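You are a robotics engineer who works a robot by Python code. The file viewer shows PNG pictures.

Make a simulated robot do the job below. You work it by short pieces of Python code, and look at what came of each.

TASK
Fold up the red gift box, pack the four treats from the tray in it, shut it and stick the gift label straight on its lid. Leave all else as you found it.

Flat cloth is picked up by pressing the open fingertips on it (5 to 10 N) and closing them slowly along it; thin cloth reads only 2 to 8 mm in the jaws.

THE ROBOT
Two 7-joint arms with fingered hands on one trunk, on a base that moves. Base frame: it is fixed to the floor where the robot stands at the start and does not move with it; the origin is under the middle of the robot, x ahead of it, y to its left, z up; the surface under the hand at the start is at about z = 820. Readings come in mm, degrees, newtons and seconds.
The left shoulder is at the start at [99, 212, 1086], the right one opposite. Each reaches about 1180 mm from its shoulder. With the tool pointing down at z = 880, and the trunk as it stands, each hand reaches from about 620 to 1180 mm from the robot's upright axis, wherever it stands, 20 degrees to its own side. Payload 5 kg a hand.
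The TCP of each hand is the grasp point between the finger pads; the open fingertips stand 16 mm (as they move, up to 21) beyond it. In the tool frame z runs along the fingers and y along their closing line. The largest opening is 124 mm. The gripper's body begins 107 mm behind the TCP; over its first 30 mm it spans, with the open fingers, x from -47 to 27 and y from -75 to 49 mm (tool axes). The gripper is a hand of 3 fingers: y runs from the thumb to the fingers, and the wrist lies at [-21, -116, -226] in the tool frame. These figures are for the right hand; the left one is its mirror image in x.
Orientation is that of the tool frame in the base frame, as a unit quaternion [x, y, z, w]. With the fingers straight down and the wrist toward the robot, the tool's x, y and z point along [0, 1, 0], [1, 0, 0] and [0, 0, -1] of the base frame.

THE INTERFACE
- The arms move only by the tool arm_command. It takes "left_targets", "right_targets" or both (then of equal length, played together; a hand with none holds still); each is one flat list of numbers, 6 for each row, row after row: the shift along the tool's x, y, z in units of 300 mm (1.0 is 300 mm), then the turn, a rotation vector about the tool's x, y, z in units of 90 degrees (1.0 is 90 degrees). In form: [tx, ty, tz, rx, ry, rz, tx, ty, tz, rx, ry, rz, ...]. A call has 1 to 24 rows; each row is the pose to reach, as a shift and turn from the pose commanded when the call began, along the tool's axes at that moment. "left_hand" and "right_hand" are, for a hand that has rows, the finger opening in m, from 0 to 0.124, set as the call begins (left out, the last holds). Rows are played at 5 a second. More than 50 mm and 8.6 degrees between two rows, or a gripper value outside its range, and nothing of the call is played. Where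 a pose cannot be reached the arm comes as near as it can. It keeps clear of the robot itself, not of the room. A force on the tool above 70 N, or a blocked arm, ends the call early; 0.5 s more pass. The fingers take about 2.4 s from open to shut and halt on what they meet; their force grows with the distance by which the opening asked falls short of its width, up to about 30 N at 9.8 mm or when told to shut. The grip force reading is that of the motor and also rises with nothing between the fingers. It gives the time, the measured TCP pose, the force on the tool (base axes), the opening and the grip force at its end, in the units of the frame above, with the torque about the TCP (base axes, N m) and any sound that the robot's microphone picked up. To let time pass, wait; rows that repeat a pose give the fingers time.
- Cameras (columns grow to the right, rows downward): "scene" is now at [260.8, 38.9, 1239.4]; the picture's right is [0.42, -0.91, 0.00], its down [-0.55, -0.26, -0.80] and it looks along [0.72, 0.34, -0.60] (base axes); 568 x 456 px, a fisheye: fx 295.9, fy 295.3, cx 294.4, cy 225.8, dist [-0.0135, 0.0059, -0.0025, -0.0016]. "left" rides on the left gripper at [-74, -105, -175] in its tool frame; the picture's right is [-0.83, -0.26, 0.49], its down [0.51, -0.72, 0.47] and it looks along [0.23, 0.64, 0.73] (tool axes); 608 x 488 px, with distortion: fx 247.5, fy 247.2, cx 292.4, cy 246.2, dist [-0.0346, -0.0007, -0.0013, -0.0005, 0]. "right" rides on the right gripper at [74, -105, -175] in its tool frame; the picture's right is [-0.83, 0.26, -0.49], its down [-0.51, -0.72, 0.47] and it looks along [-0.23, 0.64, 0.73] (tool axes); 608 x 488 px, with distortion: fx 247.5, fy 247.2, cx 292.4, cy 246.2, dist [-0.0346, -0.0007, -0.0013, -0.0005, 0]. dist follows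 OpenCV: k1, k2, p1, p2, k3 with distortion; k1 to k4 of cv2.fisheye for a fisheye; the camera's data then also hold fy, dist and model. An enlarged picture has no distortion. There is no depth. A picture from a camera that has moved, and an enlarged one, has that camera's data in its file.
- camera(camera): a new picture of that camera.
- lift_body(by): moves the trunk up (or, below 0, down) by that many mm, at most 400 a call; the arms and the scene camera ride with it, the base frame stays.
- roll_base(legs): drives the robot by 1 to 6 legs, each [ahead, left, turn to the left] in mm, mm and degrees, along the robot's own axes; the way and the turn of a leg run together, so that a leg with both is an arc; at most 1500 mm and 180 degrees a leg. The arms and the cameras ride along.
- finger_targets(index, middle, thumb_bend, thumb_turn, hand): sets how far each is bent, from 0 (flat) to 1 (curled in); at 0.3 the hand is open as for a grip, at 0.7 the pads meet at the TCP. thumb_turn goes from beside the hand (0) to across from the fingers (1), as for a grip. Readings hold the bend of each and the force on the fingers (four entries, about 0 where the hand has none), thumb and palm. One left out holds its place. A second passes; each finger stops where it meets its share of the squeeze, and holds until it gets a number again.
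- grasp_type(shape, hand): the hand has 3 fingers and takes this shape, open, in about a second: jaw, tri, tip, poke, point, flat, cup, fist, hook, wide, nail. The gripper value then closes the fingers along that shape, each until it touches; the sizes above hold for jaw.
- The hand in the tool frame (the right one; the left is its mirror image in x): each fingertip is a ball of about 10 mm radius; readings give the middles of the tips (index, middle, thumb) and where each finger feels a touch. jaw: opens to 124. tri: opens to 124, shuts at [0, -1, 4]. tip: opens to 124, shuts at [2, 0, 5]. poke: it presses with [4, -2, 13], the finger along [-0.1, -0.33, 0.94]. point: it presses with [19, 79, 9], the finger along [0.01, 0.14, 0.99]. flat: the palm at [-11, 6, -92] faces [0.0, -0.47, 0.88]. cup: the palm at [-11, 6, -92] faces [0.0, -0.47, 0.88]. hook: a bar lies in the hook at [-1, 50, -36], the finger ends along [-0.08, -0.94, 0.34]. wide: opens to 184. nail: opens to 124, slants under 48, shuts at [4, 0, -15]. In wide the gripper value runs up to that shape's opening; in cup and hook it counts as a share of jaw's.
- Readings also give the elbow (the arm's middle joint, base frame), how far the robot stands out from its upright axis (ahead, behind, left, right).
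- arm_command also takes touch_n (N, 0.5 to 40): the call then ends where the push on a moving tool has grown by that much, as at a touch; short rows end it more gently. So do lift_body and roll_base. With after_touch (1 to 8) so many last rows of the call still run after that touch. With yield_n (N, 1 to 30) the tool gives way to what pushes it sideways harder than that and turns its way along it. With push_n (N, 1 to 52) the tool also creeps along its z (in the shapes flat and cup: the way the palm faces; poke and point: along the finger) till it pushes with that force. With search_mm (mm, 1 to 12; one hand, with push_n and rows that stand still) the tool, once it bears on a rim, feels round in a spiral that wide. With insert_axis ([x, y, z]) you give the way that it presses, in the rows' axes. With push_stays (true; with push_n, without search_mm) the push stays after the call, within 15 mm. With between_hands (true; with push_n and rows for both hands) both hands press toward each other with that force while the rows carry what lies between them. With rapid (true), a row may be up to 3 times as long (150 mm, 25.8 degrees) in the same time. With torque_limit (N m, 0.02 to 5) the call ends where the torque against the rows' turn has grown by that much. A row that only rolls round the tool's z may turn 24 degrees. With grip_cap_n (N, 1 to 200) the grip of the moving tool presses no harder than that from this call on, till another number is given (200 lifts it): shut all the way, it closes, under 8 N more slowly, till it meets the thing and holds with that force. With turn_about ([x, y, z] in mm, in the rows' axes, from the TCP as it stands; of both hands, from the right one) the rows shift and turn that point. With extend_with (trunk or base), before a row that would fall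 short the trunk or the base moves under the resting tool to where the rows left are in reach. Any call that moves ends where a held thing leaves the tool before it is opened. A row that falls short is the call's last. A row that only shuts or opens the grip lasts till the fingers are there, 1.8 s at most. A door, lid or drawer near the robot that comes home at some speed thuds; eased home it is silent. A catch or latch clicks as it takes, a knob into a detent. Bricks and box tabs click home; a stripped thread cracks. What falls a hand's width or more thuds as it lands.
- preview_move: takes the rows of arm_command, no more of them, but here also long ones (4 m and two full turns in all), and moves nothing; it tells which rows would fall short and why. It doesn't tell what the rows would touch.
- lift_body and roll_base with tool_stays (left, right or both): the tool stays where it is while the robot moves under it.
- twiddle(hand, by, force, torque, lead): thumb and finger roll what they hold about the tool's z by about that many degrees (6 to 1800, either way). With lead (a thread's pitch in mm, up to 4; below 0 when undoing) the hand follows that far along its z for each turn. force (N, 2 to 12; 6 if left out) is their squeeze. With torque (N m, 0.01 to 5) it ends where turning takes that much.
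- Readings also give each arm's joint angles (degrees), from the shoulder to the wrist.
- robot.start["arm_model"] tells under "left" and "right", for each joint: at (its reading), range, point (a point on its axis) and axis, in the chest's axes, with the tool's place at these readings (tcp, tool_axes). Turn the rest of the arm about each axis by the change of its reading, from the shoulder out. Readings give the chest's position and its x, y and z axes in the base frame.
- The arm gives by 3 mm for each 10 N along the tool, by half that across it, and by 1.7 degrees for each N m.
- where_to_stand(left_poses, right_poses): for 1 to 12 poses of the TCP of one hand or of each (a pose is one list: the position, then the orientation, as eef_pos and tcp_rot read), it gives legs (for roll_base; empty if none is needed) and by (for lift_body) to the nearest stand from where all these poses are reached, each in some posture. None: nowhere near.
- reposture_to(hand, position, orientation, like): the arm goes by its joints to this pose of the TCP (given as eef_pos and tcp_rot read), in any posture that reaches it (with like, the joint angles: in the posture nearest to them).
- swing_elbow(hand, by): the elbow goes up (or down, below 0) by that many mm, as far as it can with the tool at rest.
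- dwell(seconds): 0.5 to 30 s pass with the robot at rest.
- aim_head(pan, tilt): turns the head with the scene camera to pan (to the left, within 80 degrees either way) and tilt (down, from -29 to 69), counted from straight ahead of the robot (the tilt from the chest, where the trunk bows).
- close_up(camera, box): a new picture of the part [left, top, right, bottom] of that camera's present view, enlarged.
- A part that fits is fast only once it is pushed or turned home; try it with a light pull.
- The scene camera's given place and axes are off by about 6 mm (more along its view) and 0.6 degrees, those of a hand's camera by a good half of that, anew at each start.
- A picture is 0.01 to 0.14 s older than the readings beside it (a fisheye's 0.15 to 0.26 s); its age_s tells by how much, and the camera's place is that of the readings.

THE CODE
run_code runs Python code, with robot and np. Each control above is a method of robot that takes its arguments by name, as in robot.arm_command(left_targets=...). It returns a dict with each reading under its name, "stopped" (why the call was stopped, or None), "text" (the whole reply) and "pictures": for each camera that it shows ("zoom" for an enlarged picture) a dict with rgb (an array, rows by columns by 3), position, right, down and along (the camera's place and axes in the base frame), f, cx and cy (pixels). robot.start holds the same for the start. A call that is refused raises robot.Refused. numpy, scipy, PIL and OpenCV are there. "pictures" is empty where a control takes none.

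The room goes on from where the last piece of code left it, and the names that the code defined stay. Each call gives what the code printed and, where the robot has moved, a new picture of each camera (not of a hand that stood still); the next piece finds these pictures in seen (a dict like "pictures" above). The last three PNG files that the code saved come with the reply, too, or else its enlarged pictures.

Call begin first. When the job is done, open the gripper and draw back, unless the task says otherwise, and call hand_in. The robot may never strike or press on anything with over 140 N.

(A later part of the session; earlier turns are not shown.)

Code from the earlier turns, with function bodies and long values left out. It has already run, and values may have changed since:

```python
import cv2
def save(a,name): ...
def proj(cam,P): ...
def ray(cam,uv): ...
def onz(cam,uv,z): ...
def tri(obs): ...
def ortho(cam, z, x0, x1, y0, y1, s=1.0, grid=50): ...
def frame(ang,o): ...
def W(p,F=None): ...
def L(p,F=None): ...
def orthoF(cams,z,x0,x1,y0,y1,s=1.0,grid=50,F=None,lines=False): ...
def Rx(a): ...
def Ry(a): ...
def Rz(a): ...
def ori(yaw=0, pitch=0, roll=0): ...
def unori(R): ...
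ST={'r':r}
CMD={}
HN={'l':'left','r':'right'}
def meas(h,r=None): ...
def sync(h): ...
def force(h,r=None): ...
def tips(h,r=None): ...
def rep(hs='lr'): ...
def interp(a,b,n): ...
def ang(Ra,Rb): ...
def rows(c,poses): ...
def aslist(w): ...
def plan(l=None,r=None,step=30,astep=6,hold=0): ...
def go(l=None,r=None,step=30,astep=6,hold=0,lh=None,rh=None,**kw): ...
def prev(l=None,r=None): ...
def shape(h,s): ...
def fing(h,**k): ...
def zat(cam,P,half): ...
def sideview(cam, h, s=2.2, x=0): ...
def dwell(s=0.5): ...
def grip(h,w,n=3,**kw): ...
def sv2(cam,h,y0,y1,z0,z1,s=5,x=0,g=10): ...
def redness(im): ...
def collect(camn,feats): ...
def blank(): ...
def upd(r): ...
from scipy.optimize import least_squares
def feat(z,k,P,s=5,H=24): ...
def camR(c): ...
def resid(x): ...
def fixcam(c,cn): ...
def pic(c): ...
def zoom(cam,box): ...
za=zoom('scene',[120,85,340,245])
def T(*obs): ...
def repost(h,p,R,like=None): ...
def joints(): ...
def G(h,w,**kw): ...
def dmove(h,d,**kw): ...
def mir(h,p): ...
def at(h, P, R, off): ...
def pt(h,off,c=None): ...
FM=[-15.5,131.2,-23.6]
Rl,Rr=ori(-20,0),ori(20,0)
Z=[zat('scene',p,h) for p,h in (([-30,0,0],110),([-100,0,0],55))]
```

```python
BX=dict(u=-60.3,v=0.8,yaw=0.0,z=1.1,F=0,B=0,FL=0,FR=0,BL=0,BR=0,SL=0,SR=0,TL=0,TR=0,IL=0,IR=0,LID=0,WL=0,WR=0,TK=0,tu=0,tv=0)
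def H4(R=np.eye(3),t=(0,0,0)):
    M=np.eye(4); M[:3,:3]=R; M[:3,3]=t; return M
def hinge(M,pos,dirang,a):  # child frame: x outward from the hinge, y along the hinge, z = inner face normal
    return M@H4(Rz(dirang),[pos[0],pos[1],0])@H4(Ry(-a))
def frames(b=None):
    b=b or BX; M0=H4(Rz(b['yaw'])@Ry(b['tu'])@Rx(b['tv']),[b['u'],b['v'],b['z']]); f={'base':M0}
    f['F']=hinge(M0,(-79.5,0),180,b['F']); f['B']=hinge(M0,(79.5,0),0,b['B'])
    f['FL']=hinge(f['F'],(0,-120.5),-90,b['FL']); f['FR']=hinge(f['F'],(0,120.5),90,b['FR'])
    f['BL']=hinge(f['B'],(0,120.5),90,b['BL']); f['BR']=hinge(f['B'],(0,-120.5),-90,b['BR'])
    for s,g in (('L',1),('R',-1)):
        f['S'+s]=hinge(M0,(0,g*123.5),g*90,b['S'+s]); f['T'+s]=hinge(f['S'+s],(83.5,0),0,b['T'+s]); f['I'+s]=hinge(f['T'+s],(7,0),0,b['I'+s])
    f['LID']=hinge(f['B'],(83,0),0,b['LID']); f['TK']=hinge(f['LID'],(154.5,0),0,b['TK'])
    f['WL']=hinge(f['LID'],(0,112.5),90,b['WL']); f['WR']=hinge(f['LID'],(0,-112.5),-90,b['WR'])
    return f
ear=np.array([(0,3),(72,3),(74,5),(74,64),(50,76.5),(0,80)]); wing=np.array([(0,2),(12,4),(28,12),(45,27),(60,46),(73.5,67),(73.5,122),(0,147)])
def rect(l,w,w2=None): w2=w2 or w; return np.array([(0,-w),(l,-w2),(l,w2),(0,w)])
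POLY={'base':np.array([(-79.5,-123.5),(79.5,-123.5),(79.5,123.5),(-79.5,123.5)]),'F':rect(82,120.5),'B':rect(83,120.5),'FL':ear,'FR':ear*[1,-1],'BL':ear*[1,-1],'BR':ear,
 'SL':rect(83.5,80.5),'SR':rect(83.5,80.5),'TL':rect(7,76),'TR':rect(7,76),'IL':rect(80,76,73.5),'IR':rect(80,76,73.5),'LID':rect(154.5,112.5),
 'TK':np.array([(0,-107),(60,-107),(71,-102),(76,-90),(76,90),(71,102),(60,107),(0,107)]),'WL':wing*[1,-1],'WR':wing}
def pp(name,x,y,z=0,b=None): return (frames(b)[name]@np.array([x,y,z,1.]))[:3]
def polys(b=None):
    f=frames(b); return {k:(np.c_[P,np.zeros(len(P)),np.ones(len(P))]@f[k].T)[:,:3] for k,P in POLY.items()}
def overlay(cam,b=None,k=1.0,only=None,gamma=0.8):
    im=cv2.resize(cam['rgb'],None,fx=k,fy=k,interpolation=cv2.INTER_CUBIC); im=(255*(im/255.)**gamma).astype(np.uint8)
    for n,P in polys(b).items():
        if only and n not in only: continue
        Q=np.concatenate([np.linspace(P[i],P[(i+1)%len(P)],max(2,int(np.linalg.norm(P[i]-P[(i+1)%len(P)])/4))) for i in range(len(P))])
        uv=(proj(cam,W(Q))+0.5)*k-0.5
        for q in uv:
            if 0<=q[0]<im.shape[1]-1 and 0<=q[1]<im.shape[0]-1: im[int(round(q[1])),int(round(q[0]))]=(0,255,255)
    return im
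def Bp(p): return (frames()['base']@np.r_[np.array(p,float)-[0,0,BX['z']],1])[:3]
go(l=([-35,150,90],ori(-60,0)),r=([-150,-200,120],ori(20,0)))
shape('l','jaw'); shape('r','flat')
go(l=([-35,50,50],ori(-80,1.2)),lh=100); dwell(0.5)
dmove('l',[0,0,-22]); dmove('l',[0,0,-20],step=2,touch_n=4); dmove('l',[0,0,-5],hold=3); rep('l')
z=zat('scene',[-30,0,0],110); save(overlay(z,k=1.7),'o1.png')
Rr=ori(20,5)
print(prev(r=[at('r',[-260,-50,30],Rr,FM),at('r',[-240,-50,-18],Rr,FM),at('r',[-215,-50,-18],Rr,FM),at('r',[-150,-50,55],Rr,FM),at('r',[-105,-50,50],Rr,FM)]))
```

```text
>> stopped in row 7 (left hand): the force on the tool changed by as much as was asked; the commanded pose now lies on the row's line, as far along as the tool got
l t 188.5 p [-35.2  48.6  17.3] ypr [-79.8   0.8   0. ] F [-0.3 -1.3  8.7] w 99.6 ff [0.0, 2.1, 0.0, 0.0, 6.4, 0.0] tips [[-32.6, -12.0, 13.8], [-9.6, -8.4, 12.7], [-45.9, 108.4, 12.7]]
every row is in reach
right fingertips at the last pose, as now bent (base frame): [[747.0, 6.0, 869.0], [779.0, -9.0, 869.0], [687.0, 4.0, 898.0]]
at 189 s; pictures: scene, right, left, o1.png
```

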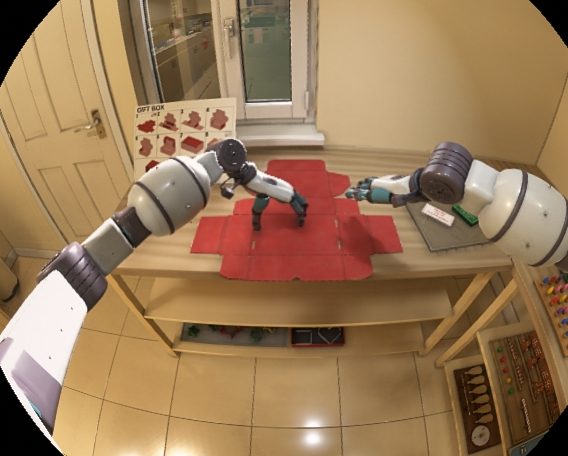

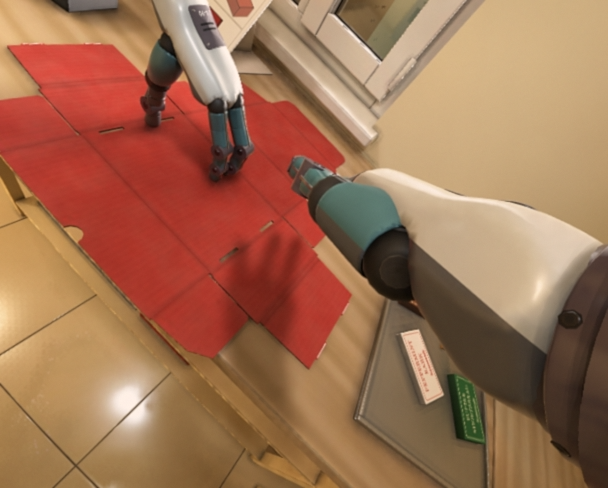

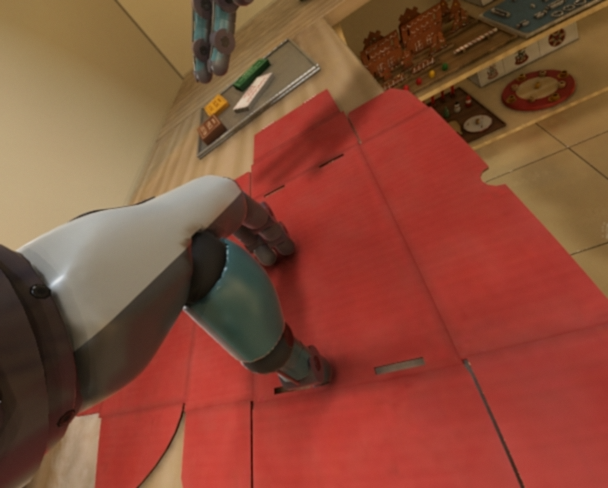

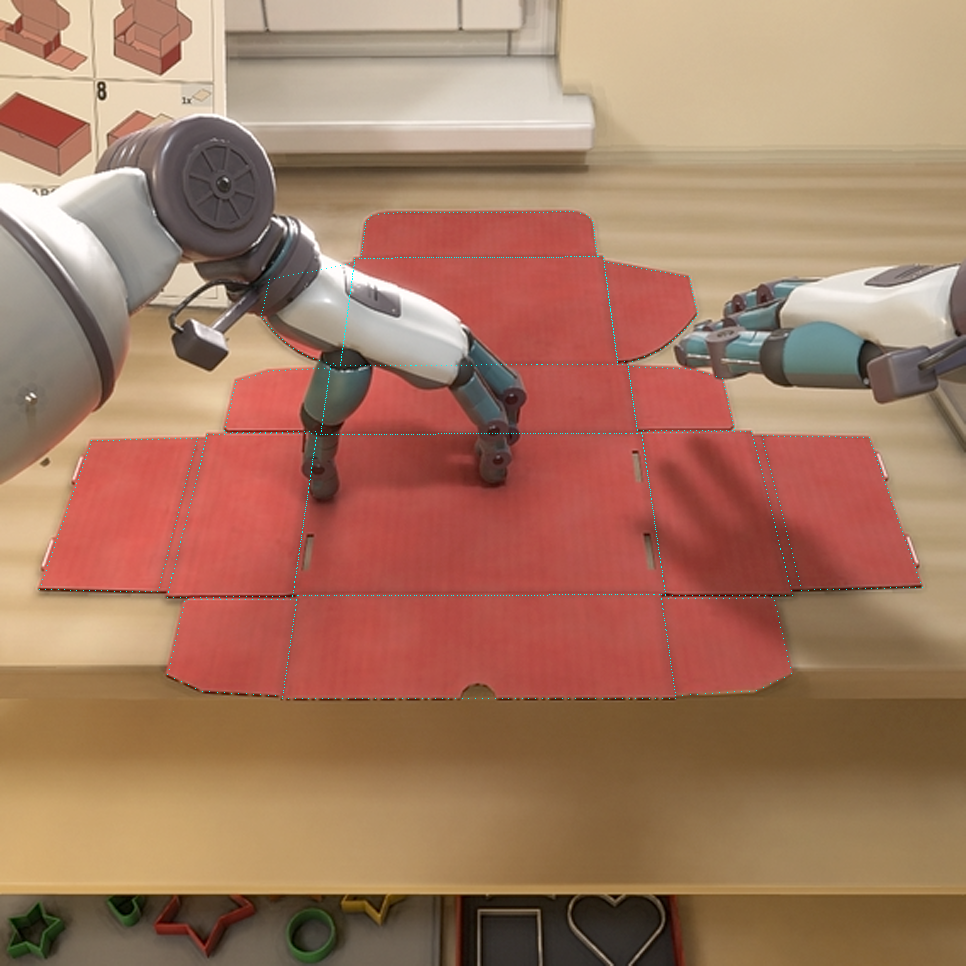

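```python
dmove('l',[0,0,-2],hold=1)
Rr=ori(15,5)
def fw(th,r=66,v=-45,o=12): return pp('F',r,-v,-o,dict(BX,F=th))
print(fw(20),fw(45))
go(r=[at('r',[-265,-45,50],Rr,FM),at('r',[-250,-45,-24],Rr,FM)]); go(r=at('r',[-218,-45,-24],Rr,FM),step=6); rep('r')
for P in ([-218,-45,-10],[-218,-45,3],[-216,-45,15],fw(35),fw(45)):
    go(r=at('r',P,Rr,FM),step=4,hold=3); print(np.round(P),force('r').round(1),ST['r']['right_finger forces'],force('l').round(1))
LC=pic('left'); a=overlay(zat('scene',[-100,0,0],90),dict(BX,F=45),only=['base','F','FL','FR'])
go(r=at('r',[-250,-45,30],Rr,FM),step=8); dwell(1)
b=overlay(zat('scene',[-100,0,0],90),dict(BX,F=20),only=['base','F','FL','FR'])
save(np.hstack([a,b]),'o1.png')
```

```text
!! off l [-0.   1.7  7.2] 0.1
[-205.92395469  -44.2          12.39701801] [-194.95432893  -44.2          39.28376618]
  >> right hand out of reach, approached as far as the arm can: row 10 (row 10: joint 4 at its end (1 is at the shoulder); short by 5.0 mm and 0.0 degrees)
  !! off r [-9.9 -0.8 73.7] 0.4
  !! off r [-8.6 -1.8 73.3] 0.4
r t 193.9 p [-354.9  -65.1   14.4] ypr [14.9  4.9 -0.3] F [-0.4  0.   0. ] w 0.0 ff [0.1, 0.0, 0.0, 0.1, 0.1, 0.0] tips [[-250.6, -21.1, 48.6], [-227.4, -47.0, 49.2], [-306.2, 1.9, 78.0]]
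  !! off r [-10.8  -1.5  74.7] 0.4
[-218  -45  -10] [-0.2 -0.6  0.4] [0.1, 0.1, 0.0, 0.0, 0.1, 0.1] [-1.8  0.2 11. ]
  !! off r [-10.2  -1.3  73.2] 0.4
[-218  -45    3] [-0.6 -0.2 -1.1] [0.0, 0.1, 0.0, 0.0, 0.0, 0.0] [-0.2  1.  12.6]
  !! off r [-9.4 -2.2 72.6] 0.4
[-216  -45   15] [ 0.3 -0.4 -0.6] [0.0, 0.0, 0.1, 0.1, 0.0, 0.0] [-0.4  1.2 12. ]
  !! off r [-9.9 -1.5 73.2] 0.4
[-201.  -44.   29.] [ 0.2 -0.1 -0.3] [0.0, 0.1, 0.1, 0.0, 0.0, 0.1] [-0.4  1.2 12.7]
  !! off r [-11.   -2.6  74.2] 0.4
[-195.  -44.   39.] [-0.4  0.1  0. ] [0.0, 0.0, 0.1, 0.0, 0.1, 0.0] [-0.4  1.2 13.2]
  >> right hand out of reach, approached as far as the arm can: row 3 (row 3: joint 4 at its end (1 is at the shoulder); short by 5.0 mm and 0.0 degrees)
  !! off r [27.6  0.6 79.8] 0.4
at 205 s; pictures: scene, right, o1.png
```

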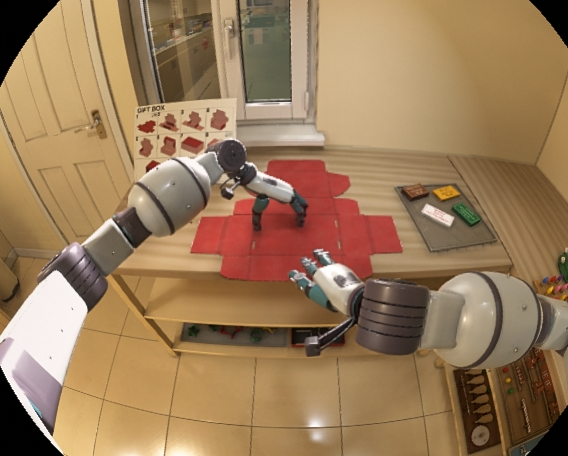

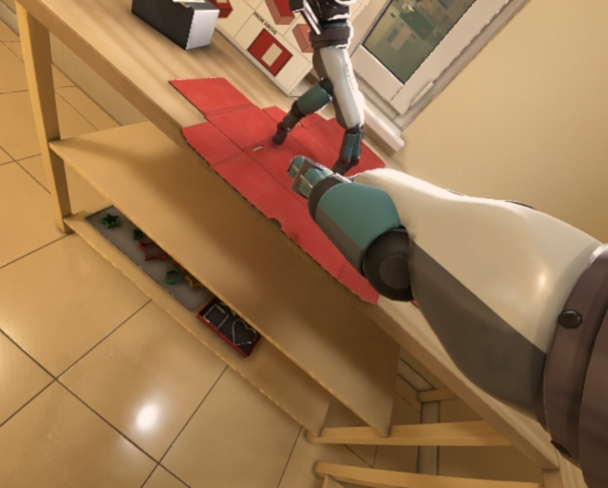

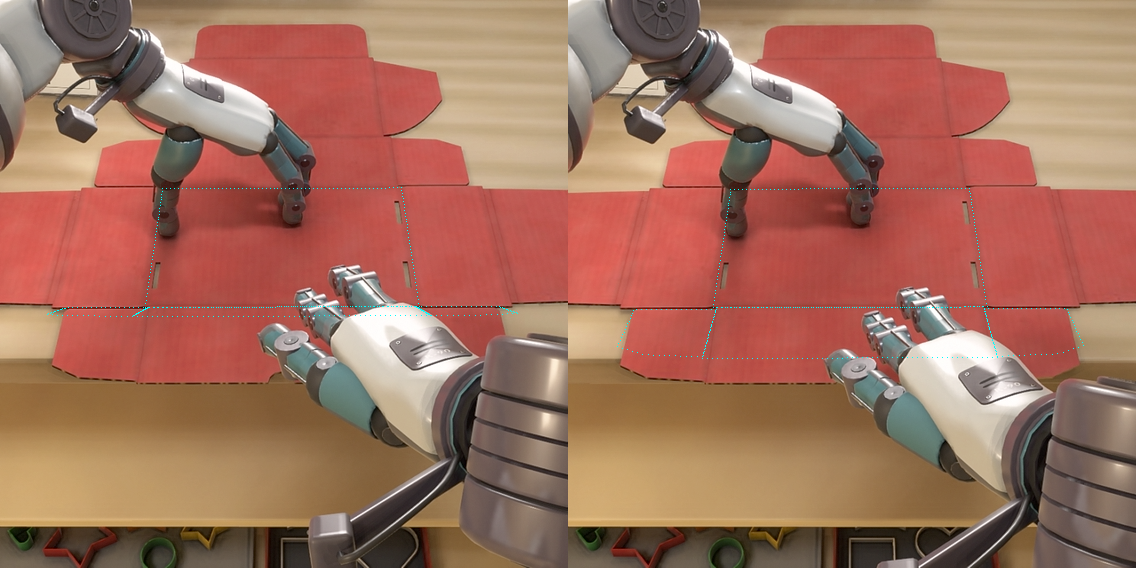

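```python
class Halt(Exception): pass
def go(l=None,r=None,step=30,astep=6,hold=0,lh=None,rh=None,tol=12,check=True,**kw):
    P=plan(l,r,step,astep,hold); N=len(next(iter(P.values())))
    if check:
        idx=sorted(set(np.linspace(0,N-1,min(N,20)).round().astype(int)))
        t=robot.preview_move(**{HN[h]+'_targets':rows(CMD[h],[P[h][i] for i in idx]) for h in P})['text']
        if 'fall short' in t: raise Halt('preview: '+t[:600])
    nch=int(np.ceil(N/24)); sz=int(np.ceil(N/nch))
    for i in range(0,N,sz):
        a=dict(kw)
        for h in P: a[HN[h]+'_targets']=rows(CMD[h],P[h][i:i+sz])
        if i==0:
            if lh is not None: a['left_hand']=lh/1000
            if rh is not None: a['right_hand']=rh/1000
        res=upd(robot.arm_command(**a))
        if 'out of reach' in res['text']:
            for h in P: sync(h)
            raise Halt('out of reach')
        if res['stopped']:
            for h in P: sync(h)
            if 'touch_n' not in kw and 'torque_limit' not in kw: raise Halt(res['stopped'])
            return res
        if any(k in kw for k in('push_n','yield_n')):
            for h in P: sync(h)
        else:
            for h in P:
                CMD[h]=P[h][min(i+sz,N)-1]
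                p,R=meas(h); e=np.linalg.norm(p-CMD[h][0]); ea=ang(R,CMD[h][1])
                if e>tol or ea>5: raise Halt(f'off {h} {(p-CMD[h][0]).round(1)} {ea:.1f}')
    return res
def roll(a,l=0,t=0,**kw):
    r=upd(robot.roll_base(legs=[[a,l,t]],**kw)); sync('l'); sync('r'); x=r['robot x, y, heading']; print('base',L([x[0],x[1],820]).round(1),x[2]); return r
sync('r')
dmove('l',[0,0,30],step=8); dwell(0.5); sync('l')
roll(-80)
def press(h,p,R,n=10,w=None,app=25):
    kw={h+'h':w} if w is not None else {}
    G(h,(np.array(p,float)+[0,0,app],R),**kw); G(h,(np.array(p,float)+[0,0,6],R),step=12)
    dmove(h,[0,0,-16],step=2,touch_n=3)
    for i in range(4):
        f=force(h)[2] if i else 1.0
        if f>n*0.85: break
        dmove(h,[0,0,-min(6,(n-f)*0.55)],hold=2,tol=20)
    rep(h)
press('l',[-35,50,20],ori(-80,1.2),12)
print(prev(r=[at('r',[-265,-45,50],Rr,FM),at('r',[-250,-45,-24],Rr,FM),at('r',[-215,-50,-18],Rr,FM),at('r',[-150,-50,55],Rr,FM),at('r',[-105,-50,50],Rr,FM)]))
```

```text
base [-925.7   -8.7    0. ] 17.3
  >> stopped in row 6 (left hand): the force on the tool changed by as much as was asked; the commanded pose now lies on the row's line, as far along as the tool got
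l t 213.6 p [-35.6  51.1  18.3] ypr [-80.2   0.9   0.4] F [-0.7 -0.3 10.8] w 100.6 ff [0.0, 3.4, 0.0, 0.0, 7.2, 0.0] tips [[-33.4, -9.6, 14.8], [-10.2, -5.6, 14.6], [-45.8, 110.9, 13.4]]
every row is in reach
right fingertips at the last pose, as now bent (base frame): [[746.0, 7.0, 871.0], [776.0, -11.0, 871.0], [686.0, 11.0, 900.0]]
at 214 s; pictures: scene, right
```

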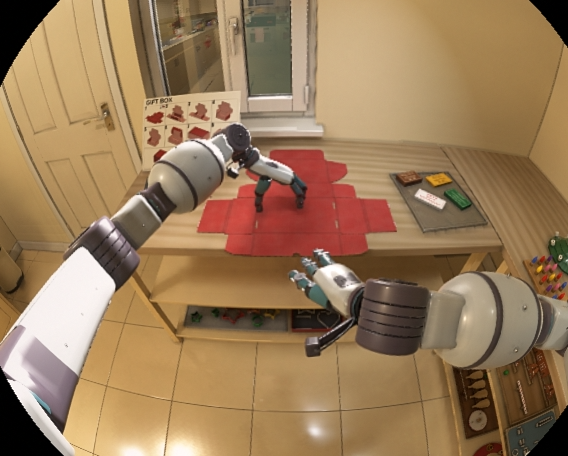

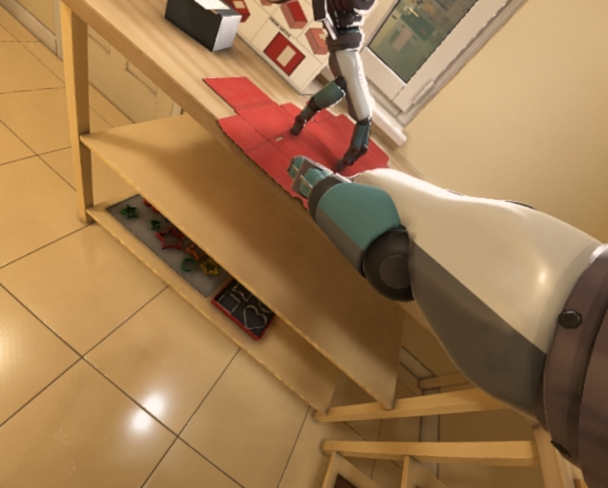

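```python
go(r=[at('r',[-265,-45,50],Rr,FM),at('r',[-250,-45,-24],Rr,FM)]); go(r=at('r',[-218,-45,-24],Rr,FM),step=6); rep('r')
for P in ([-218,-45,-10],[-218,-45,3],[-216,-45,15],fw(35),fw(45)):
    go(r=at('r',P,Rr,FM),step=4,hold=3); print(np.round(P),force('r').round(1),ST['r']['right_finger forces'],force('l').round(1))
a=overlay(zat('scene',[-100,0,0],80),dict(BX,F=45),only=['base','F','FL','FR'])
go(r=at('r',[-260,-45,30],Rr,FM),step=8); dwell(1)
b=overlay(zat('scene',[-100,0,0],80),dict(BX,F=20),only=['base','F','FL','FR'])
save(np.hstack([a,b]),'o1.png')
```

```text
r t 216.7 p [-348.5  -64.9  -59.3] ypr [14.9  5.  -0. ] F [-0.4  0.8 -0.4] w 0.0 ff [0.0, 0.1, 0.0, 0.1, 0.0, 0.0] tips [[-244.2, -21.0, -24.9], [-221.0, -46.9, -24.4], [-299.9, 1.8, 4.7]]
[-218  -45  -10] [-0.9 -0.5 -0.2] [0.0, 1.4, 0.0, 0.0, 0.1, 0.0] [-0.4 -0.2 11.1]
[-218  -45    3] [-3.1 -1.1 -2. ] [0.0, 3.0, 0.0, 0.0, 0.1, 0.1] [ 0.6  0.1 10.8]
[-216  -45   15] [-3.  -1.1 -2.9] [0.0, 3.9, 0.0, 0.1, 0.0, 0.0] [ 0.5  0.5 11.2]
[-201.  -44.   29.] [-0.1 -0.7 -2.7] [0.1, 3.2, 0.0, 0.1, 0.0, 0.0] [-0.1 -0.7 10.7]
[-195.  -44.   39.] [-1.3  0.1 -3.8] [0.0, 3.3, 0.1, 0.0, 0.0, 0.0] [ 2.6 -0.8 10.5]
at 230 s; pictures: scene, right, left, o1.png
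```

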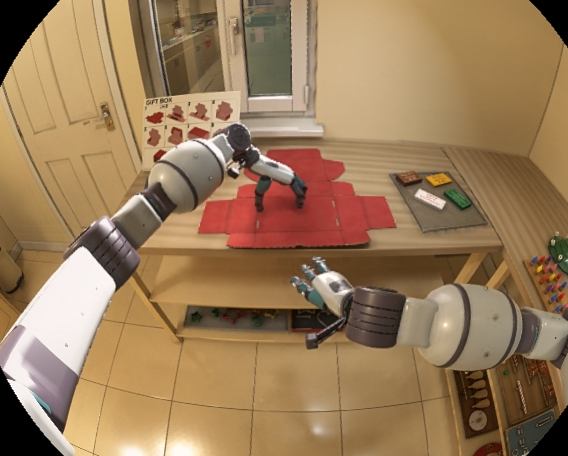

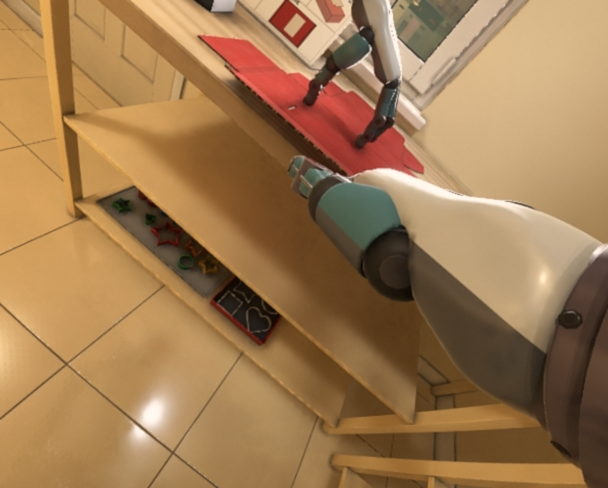

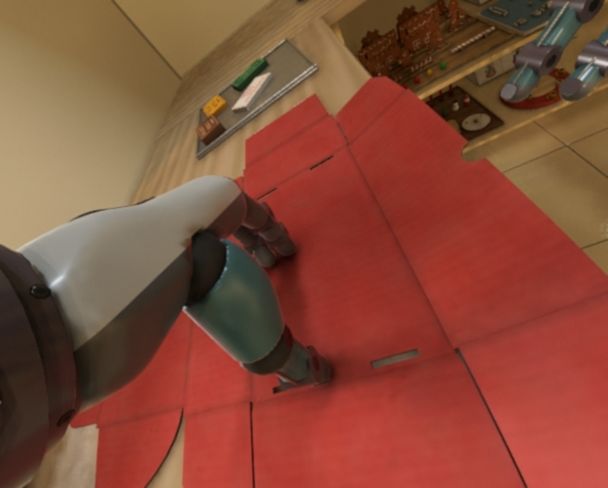

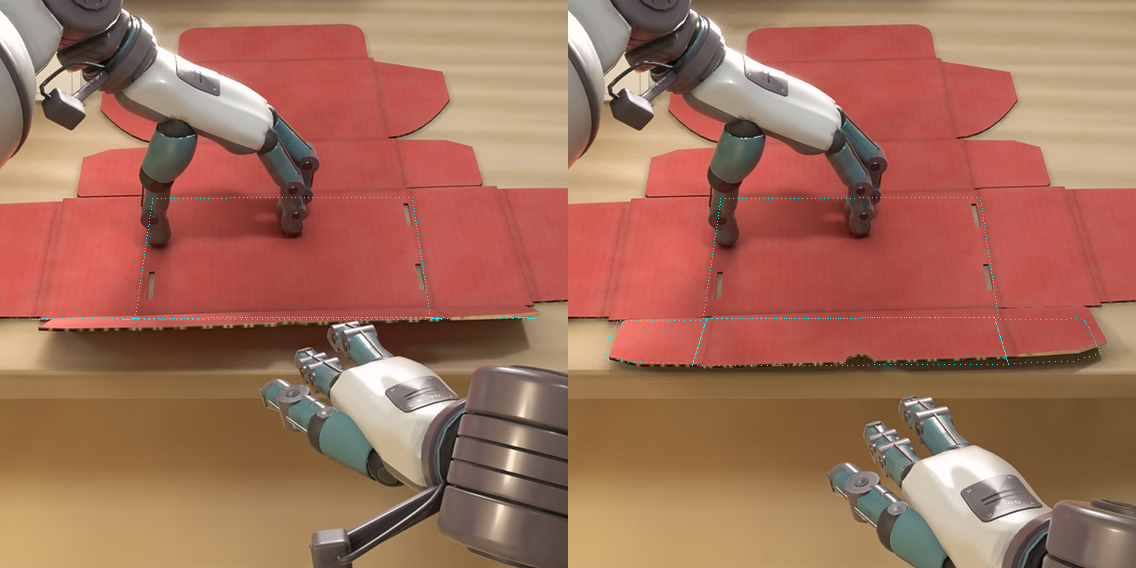

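```python
dmove('l',[0,0,25],step=8,tol=20); go(l=([-150,200,130],ori(-30,0)),r=([-300,-250,150],ori(30,0)))
roll(165); upd(robot.aim_head(pan=0,tilt=45)); dwell(0.5)
SL=[(41.5,116.7),(-41.5,116.7),(41.5,-116.7),(-41.5,-116.7)]
def slots(cn='scene'):
    got=[]
    for s in SL:
        P=Bp([s[0],s[1],2.3]); z=zat(cn,P,25); d,im=feat(z,'s',P)
        if d is not None: got.append((s,L(z['position']+d*(822.3-z['position'][2])/d[2])[:2]))
    if len(got)>=2:
        A=np.array([g[0] for g in got]); Bq=np.array([g[1] for g in got]); a=A-A.mean(0); b=Bq-Bq.mean(0)
        th=np.arctan2((a[:,0]*b[:,1]-a[:,1]*b[:,0]).sum(),(a*b).sum()); R=Rz(np.degrees(th))[:2,:2]; t=Bq.mean(0)-R@A.mean(0)
        BX.update(u=t[0],v=t[1],yaw=np.degrees(th)); print('box',len(got),np.round([t[0],t[1],np.degrees(th)],1))
    else: print('slots not seen',len(got))
def fit(names,obs):
    def f(x):
        b=dict(BX,**dict(zip(names,x))); return np.concatenate([np.cross(W(pp(n,px,py,0,b))-c['position'],ray(c,uv)) for c,uv,n,px,py in obs])
    s=least_squares(f,[BX[n] for n in names]); BX.update(dict(zip(names,s.x)))
    print({n:round(BX[n],1) for n in names},np.linalg.norm(s.fun.reshape(-1,3),axis=1).round(1))
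slots(); BX['F']=19
z=zat('scene',[0,0,0],115); save(overlay(z,k=1.7),'o1.png')
```

```text
base [-760.1   -9.7    0. ] 17.3
box 4 [-54.3  -0.7   2.2]
at 237 s; pictures: scene, right, left, o1.png
```

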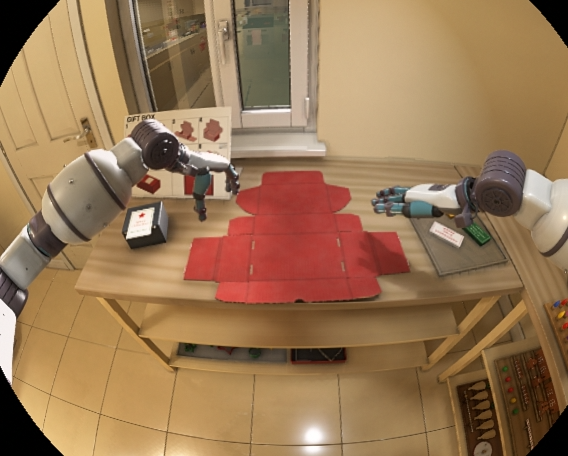

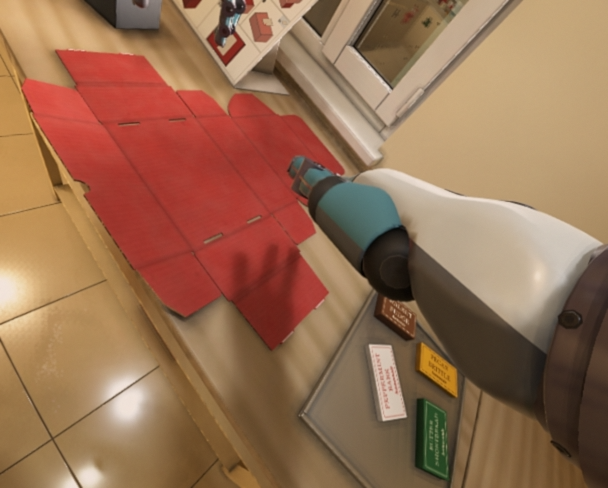

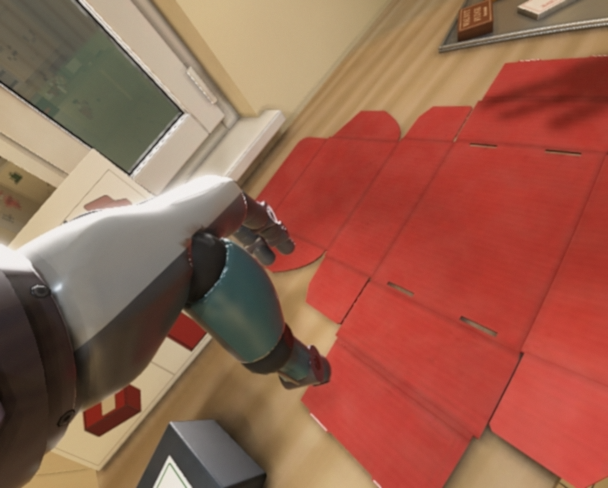

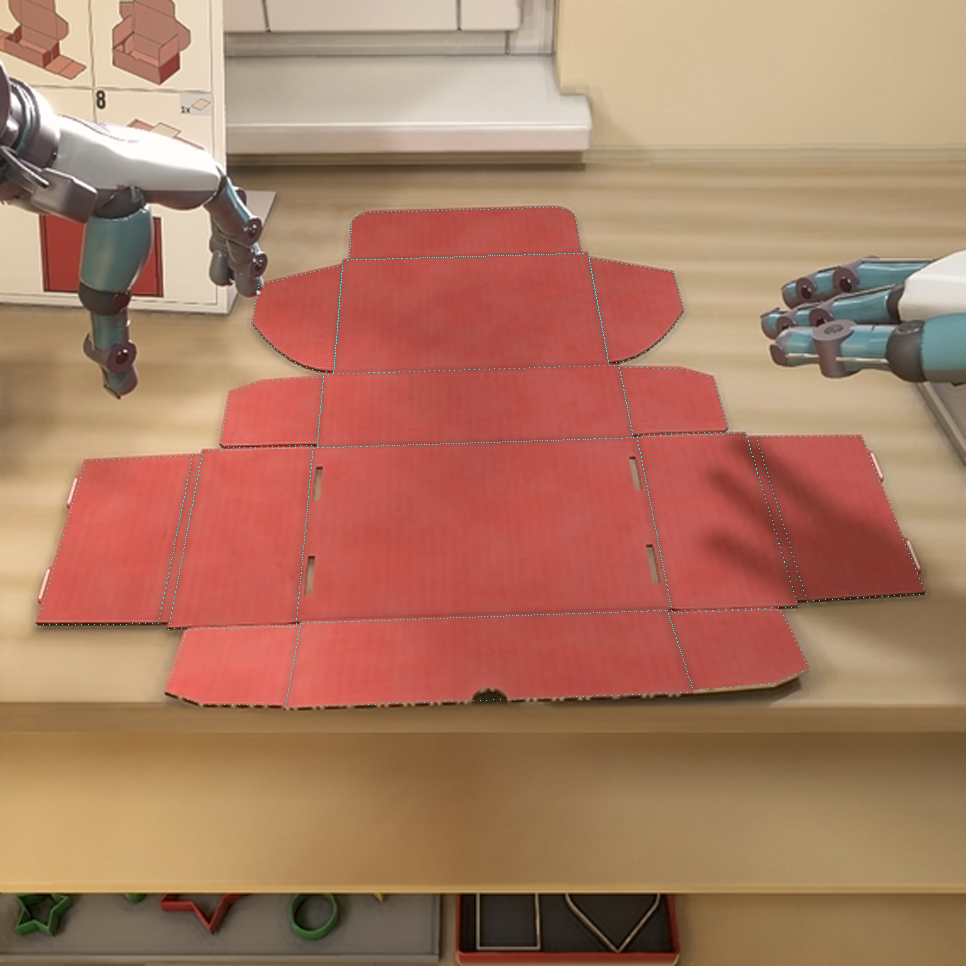

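```python
BX['F']=18
shape('l','flat'); dwell(1)
Rl=ori(-45,0,-6)
p,_=at('l',Bp([35,0,11]),Rl,FM); press('l',p,Rl,16,app=50)
shape('r','nail'); dwell(0.7); grip('r',40); dwell(0.7); print(ST['r']['right_fingertips'],ST['r']['right_bend'])
r=fing('r',index=0.0,middle=0.0); dwell(1.5); print(ST['r']['right_fingertips'],ST['r']['right_bend'])
go(r=([60,-200,90],ori(80,0)))
z=zat('scene',meas('r')[0]+[0,0,30],60); save(sv2(z,'r',-90,140,-80,30,s=4),'h1.png'); rep('r')
```

```text
>> stopped in row 7 (left hand): the force on the tool changed by as much as was asked; the commanded pose now lies on the row's line, as far along as the tool got
l t 247.6 p [-121.3   78.3  -21.9] ypr [-45.5   3.8  -5.3] F [-1.4  0.4 15.4] w 0.0 ff [0.0, 15.2, 0.1, 0.1, 0.1, 0.1] tips [[-48.2, -13.3, 17.7], [-17.7, -1.8, 10.8], [-108.1, -0.4, 45.2]]
[[3.9, 30.3, -13.5], [-13.2, -3.7, -56.6], [3.3, -30.6, -15.9]] [0.68, 0.93, 0.49, 1.0]
[[15.8, 111.4, -23.9], [-14.7, 86.3, -8.9], [3.3, -30.6, -15.9]] [0.07, 0.24, 0.45, 1.0]
r t 257.3 p [  58.9 -200.6   90.6] ypr [80.   0.2 -0.1] F [-0.6  0.1  0.1] w 136.6 ff [0.0, 0.0, 0.0, 0.0, 0.1, 0.0] tips [[63.9, -80.7, 121.2], [96.4, -75.3, 114.3], [50.3, -230.2, 106.4]]
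at 257 s; pictures: scene, right, left, h1.png
```

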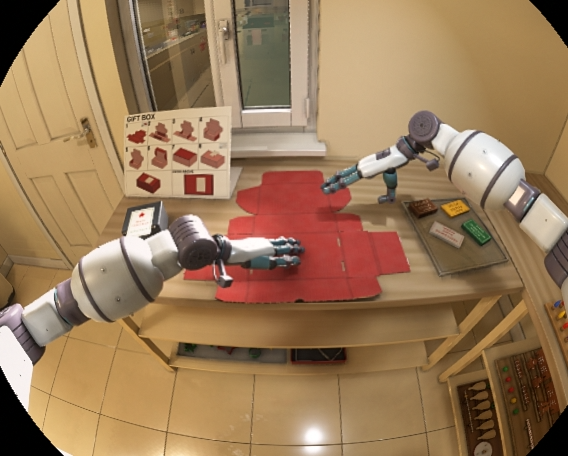

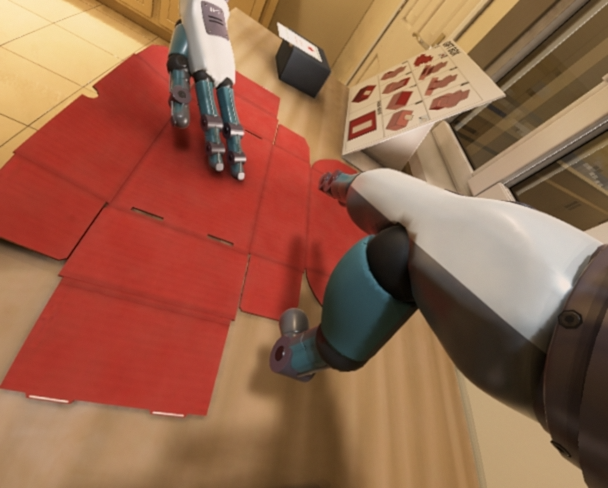

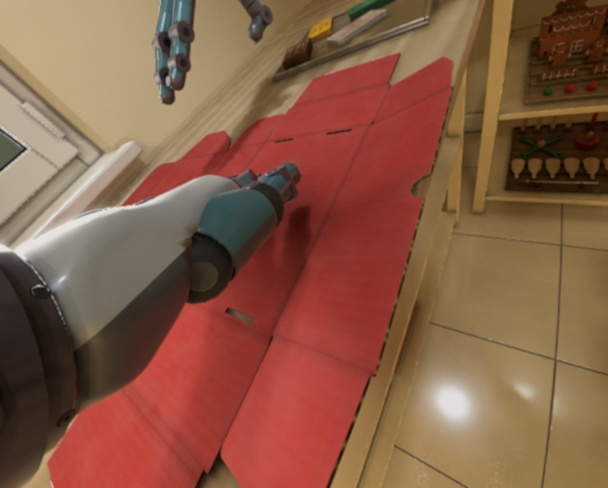

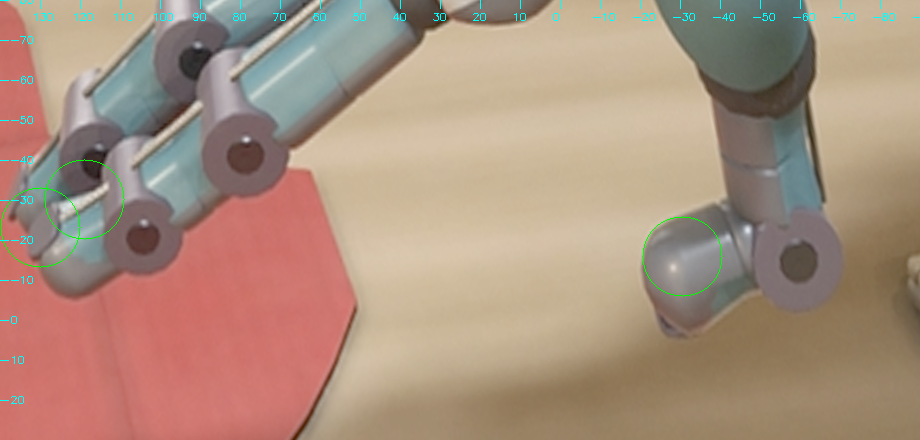

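```python
NT=[5,-25,3]
E=pp('WR',56,41); print(E)
yw=52+BX['yaw']; d=np.array([np.cos(np.radians(yw)),np.sin(np.radians(yw)),0]); Rr=ori(yw,0)
E0=np.array([E[0],E[1],0])
go(r=at('r',E0-10*d+[0,0,40],Rr,NT)); go(r=at('r',E0-10*d+[0,0,8],Rr,NT),step=10)
dmove('r',[0,0,-16],step=1.5,touch_n=2.5); dmove('r',[0,0,-1.0],hold=2); rep('r'); print(pt('r',NT))
ims=[]
for k in range(4):
    dmove('r',d*5,step=2,hold=2); print(pt('r',NT).round(1),force('r').round(1),ST['r']['right_finger forces'])
    if k in (1,3): ims.append(zat('scene',E0,22)['rgb'])
save(np.hstack(ims),'o1.png')
```

```text
[ 155.61785421 -161.14634169    1.1       ]
r t 264.8 p [ 166.4 -151.8   -4.2] ypr [54.2  0.2  0. ] F [-0.2 -0.4 -0.4] w 136.0 ff [0.0, 0.1, 0.0, 0.0, 0.0, 0.1] tips [[223.1, -46.1, 26.5], [253.9, -55.4, 20.3], [145.8, -174.8, 11.6]]
[ 147.73662057 -169.16172189   -7.29549768]
[ 151.4 -165.6   -8.2] [ 0.4 -0.  -0.2] [0.0, 0.0, 0.0, 0.0, 0.1, 0.1]
[ 154.1 -161.6   -7.1] [-0.5  0.1  1. ] [0.1, 0.1, 0.1, 0.1, 1.9, 0.1]
[ 156.7 -159.4   -7.9] [-3.5 -2.1  2.2] [0.0, 0.0, 0.0, 0.0, 6.2, 0.0]
[ 158.6 -153.4   -8.5] [-2.3 -2.6  1.3] [0.1, 0.1, 0.0, 0.0, 6.1, 0.0]
at 269 s; pictures: scene, right, o1.png
```

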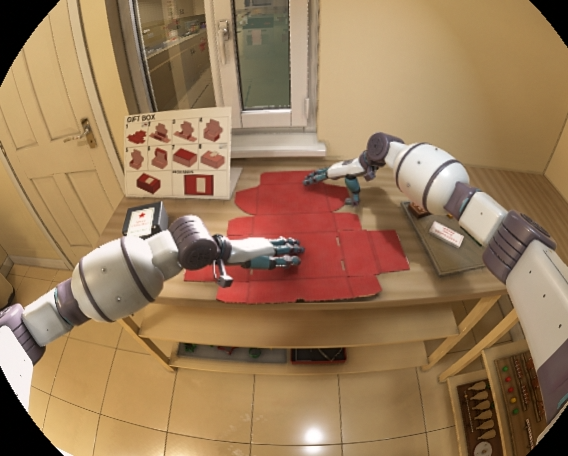

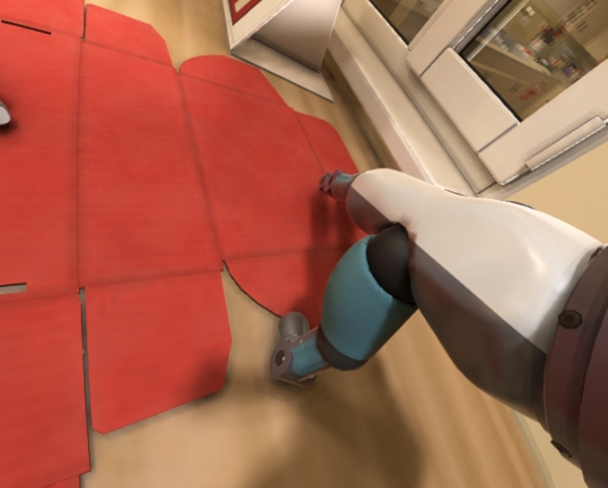

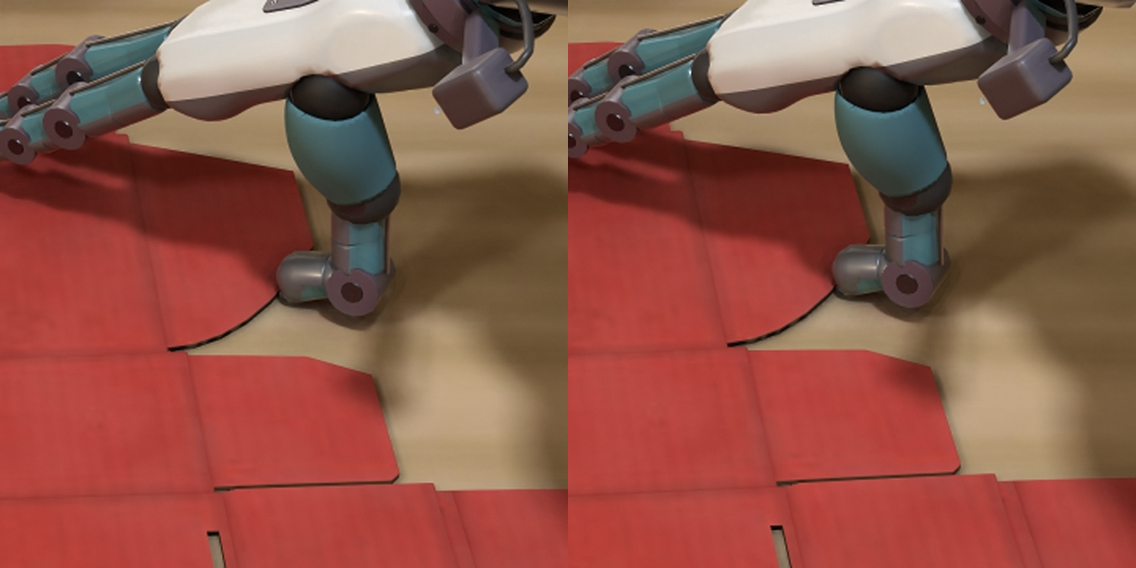

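```python
dmove('r',-d*16,step=4)
dmove('r',[0,0,-10],step=1,touch_n=2.5); dmove('r',[0,0,-1.5],hold=3); rep('r'); print(pt('r',NT))
slots()
z=zat('right',tips('r')[2],30); a=z['rgb']
b=zat('scene',tips('r')[2],16)['rgb']
save(np.hstack([cv2.resize(a,(568,568)),b]),'o1.png')
```

```text
>> stopped in row 3 (right hand): the force on the tool changed by as much as was asked; the commanded pose now lies on the row's line, as far along as the tool got
r t 273.1 p [ 168.4 -150.    -5.2] ypr [54.2  0.1  0. ] F [ 0.3 -0.7  3.9] w 135.8 ff [0.0, 0.1, 0.1, 0.0, 3.6, 0.0] tips [[225.1, -44.3, 25.2], [255.9, -53.5, 19.1], [148.2, -173.5, 10.7]]
[ 149.75605316 -167.38935653   -8.24775498]
box 2 [-53.9   0.    3.4]
at 273 s; pictures: scene, right, o1.png
```

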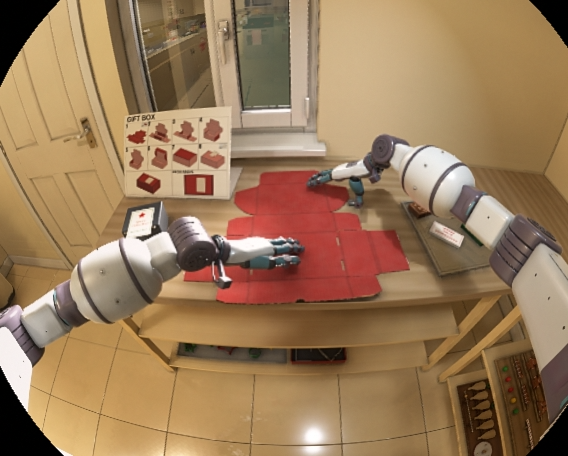

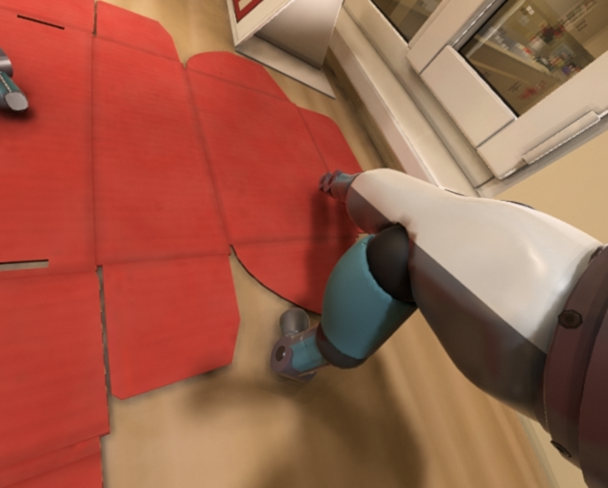

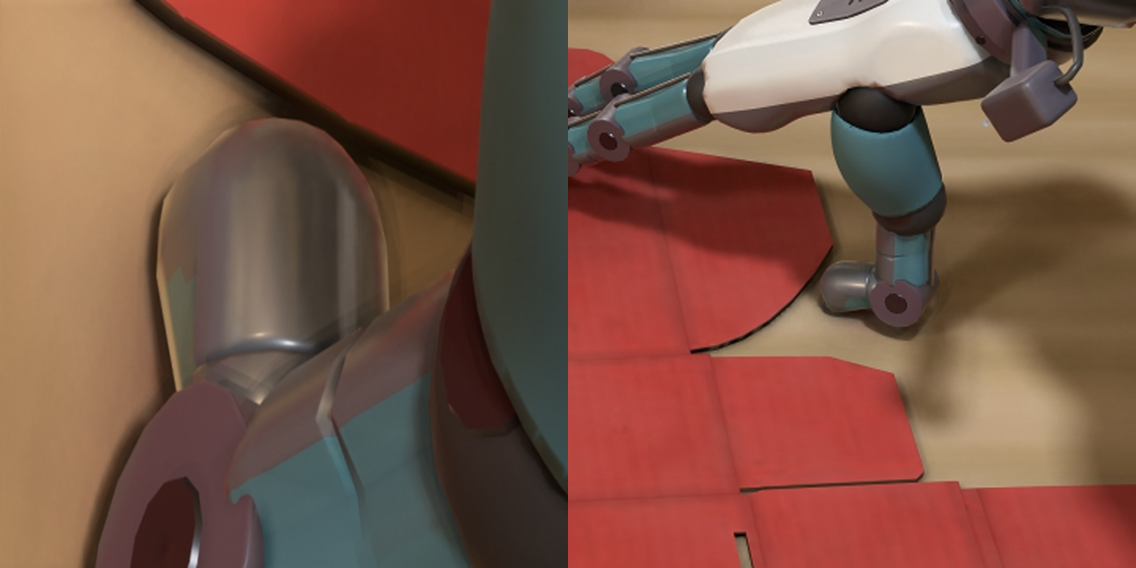

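```python
for k in range(8):
    dmove('r',d*2.5,step=2.5,hold=2); f=force('r'); print(pt('r',NT).round(1),f.round(1),ST['r']['right_finger forces'])
    if -f@d>5: break
a=zat('scene',tips('r')[2],16)['rgb']
dmove('r',d*2+[0,0,14],step=2,hold=2); print(pt('r',NT).round(1),force('r').round(1),ST['r']['right_finger forces'])
b=zat('scene',tips('r')[2],16)['rgb']
save(np.hstack([a,b]),'o1.png')
```

```text
[ 152.4 -164.2   -8.2] [-0.5 -0.3  2.8] [0.0, 0.0, 0.1, 0.0, 2.7, 0.1]
[ 154.8 -164.1   -7.9] [-1.5 -0.9  5.1] [0.0, 0.0, 0.0, 0.1, 4.7, 0.0]
[ 156.  -160.5   -7.7] [-1.1 -1.3  5.3] [0.0, 0.1, 0.0, 0.0, 4.7, 0.0]
[ 157.1 -157.9   -8. ] [-0.5 -2.   4.7] [0.0, 0.0, 0.0, 0.0, 4.7, 0.0]
[ 159.  -157.1   -7.9] [-1.7 -2.   5.2] [0.0, 0.0, 0.1, 0.0, 5.0, 0.1]
[ 159.6 -155.    -8.3] [-2.  -1.4  5. ] [0.1, 0.0, 0.1, 0.0, 6.0, 0.0]
[ 161.5 -154.4   -8.5] [-1.7 -2.3  5.5] [0.0, 0.1, 0.0, 0.0, 5.9, 0.1]
[ 162.8 -151.3   -7.5] [-2.1 -1.8  4.9] [0.0, 0.1, 0.1, 0.1, 6.1, 0.0]
[ 162.7 -148.8    3.8] [ 0.7 -0.3  0. ] [0.1, 0.0, 0.0, 0.0, 0.0, 0.0]
at 283 s; pictures: scene, right, o1.png
```

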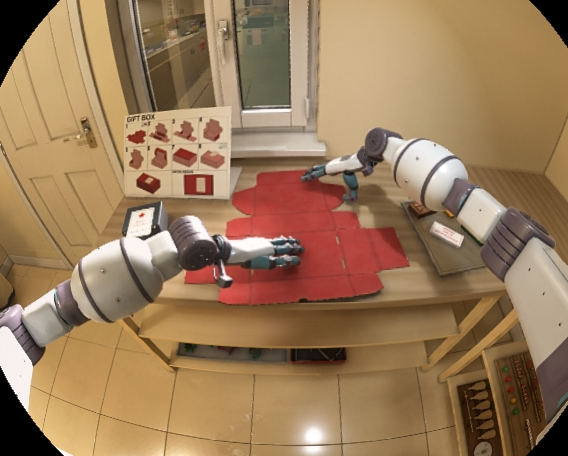

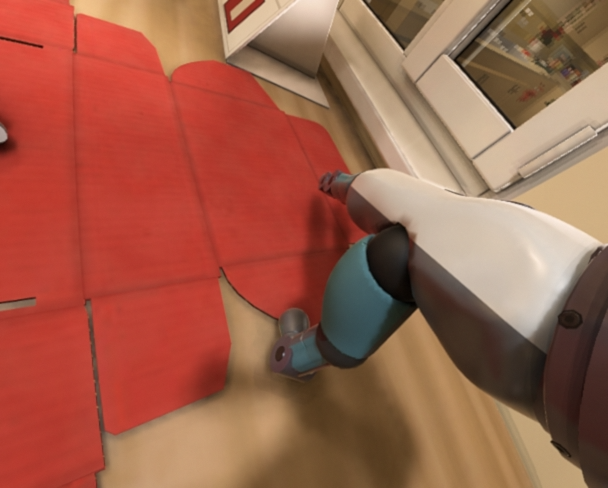

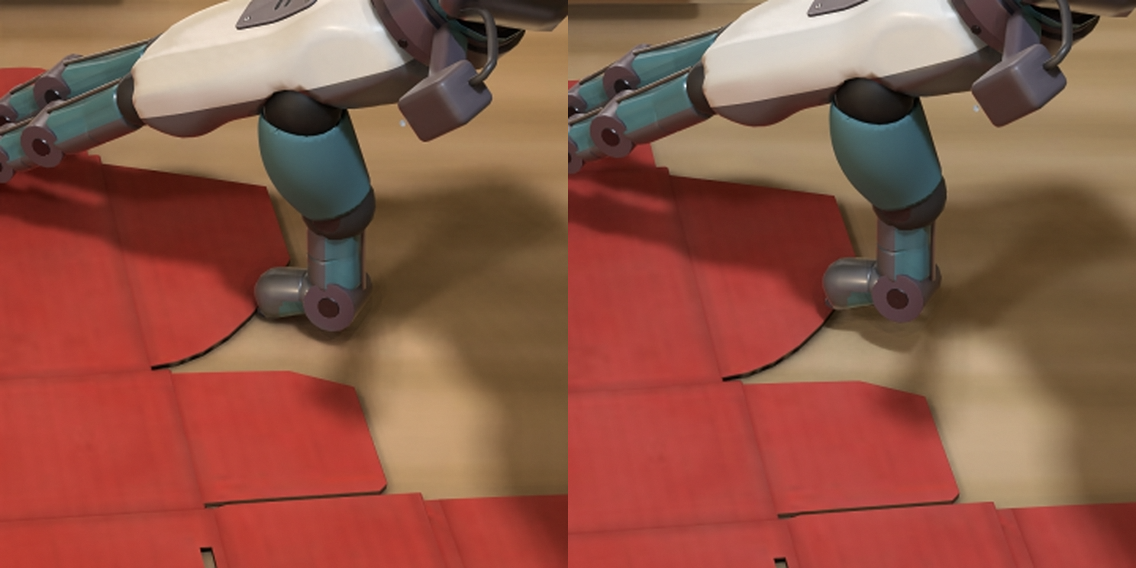

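```python
dmove('r',-d*10+[0,0,70],step=15); dmove('l',[0,0,50],step=10,tol=25)
go(l=([-130,220,110],ori(-30,0)),r=([-50,-260,130],ori(30,0)))
shape('l','poke'); shape('r','poke'); dwell(0.5)
slots()
z=zat('scene',[50,0,0],115); save(overlay(z,k=1.7),'o1.png')
print('card foot',L(onz(za,np.array([669,710])/2,820)).round())
```

```text
box 4 [-51.7  -1.1   5.3]
card foot [186. 215.   0.]
at 292 s; pictures: scene, right, left, o1.png
```

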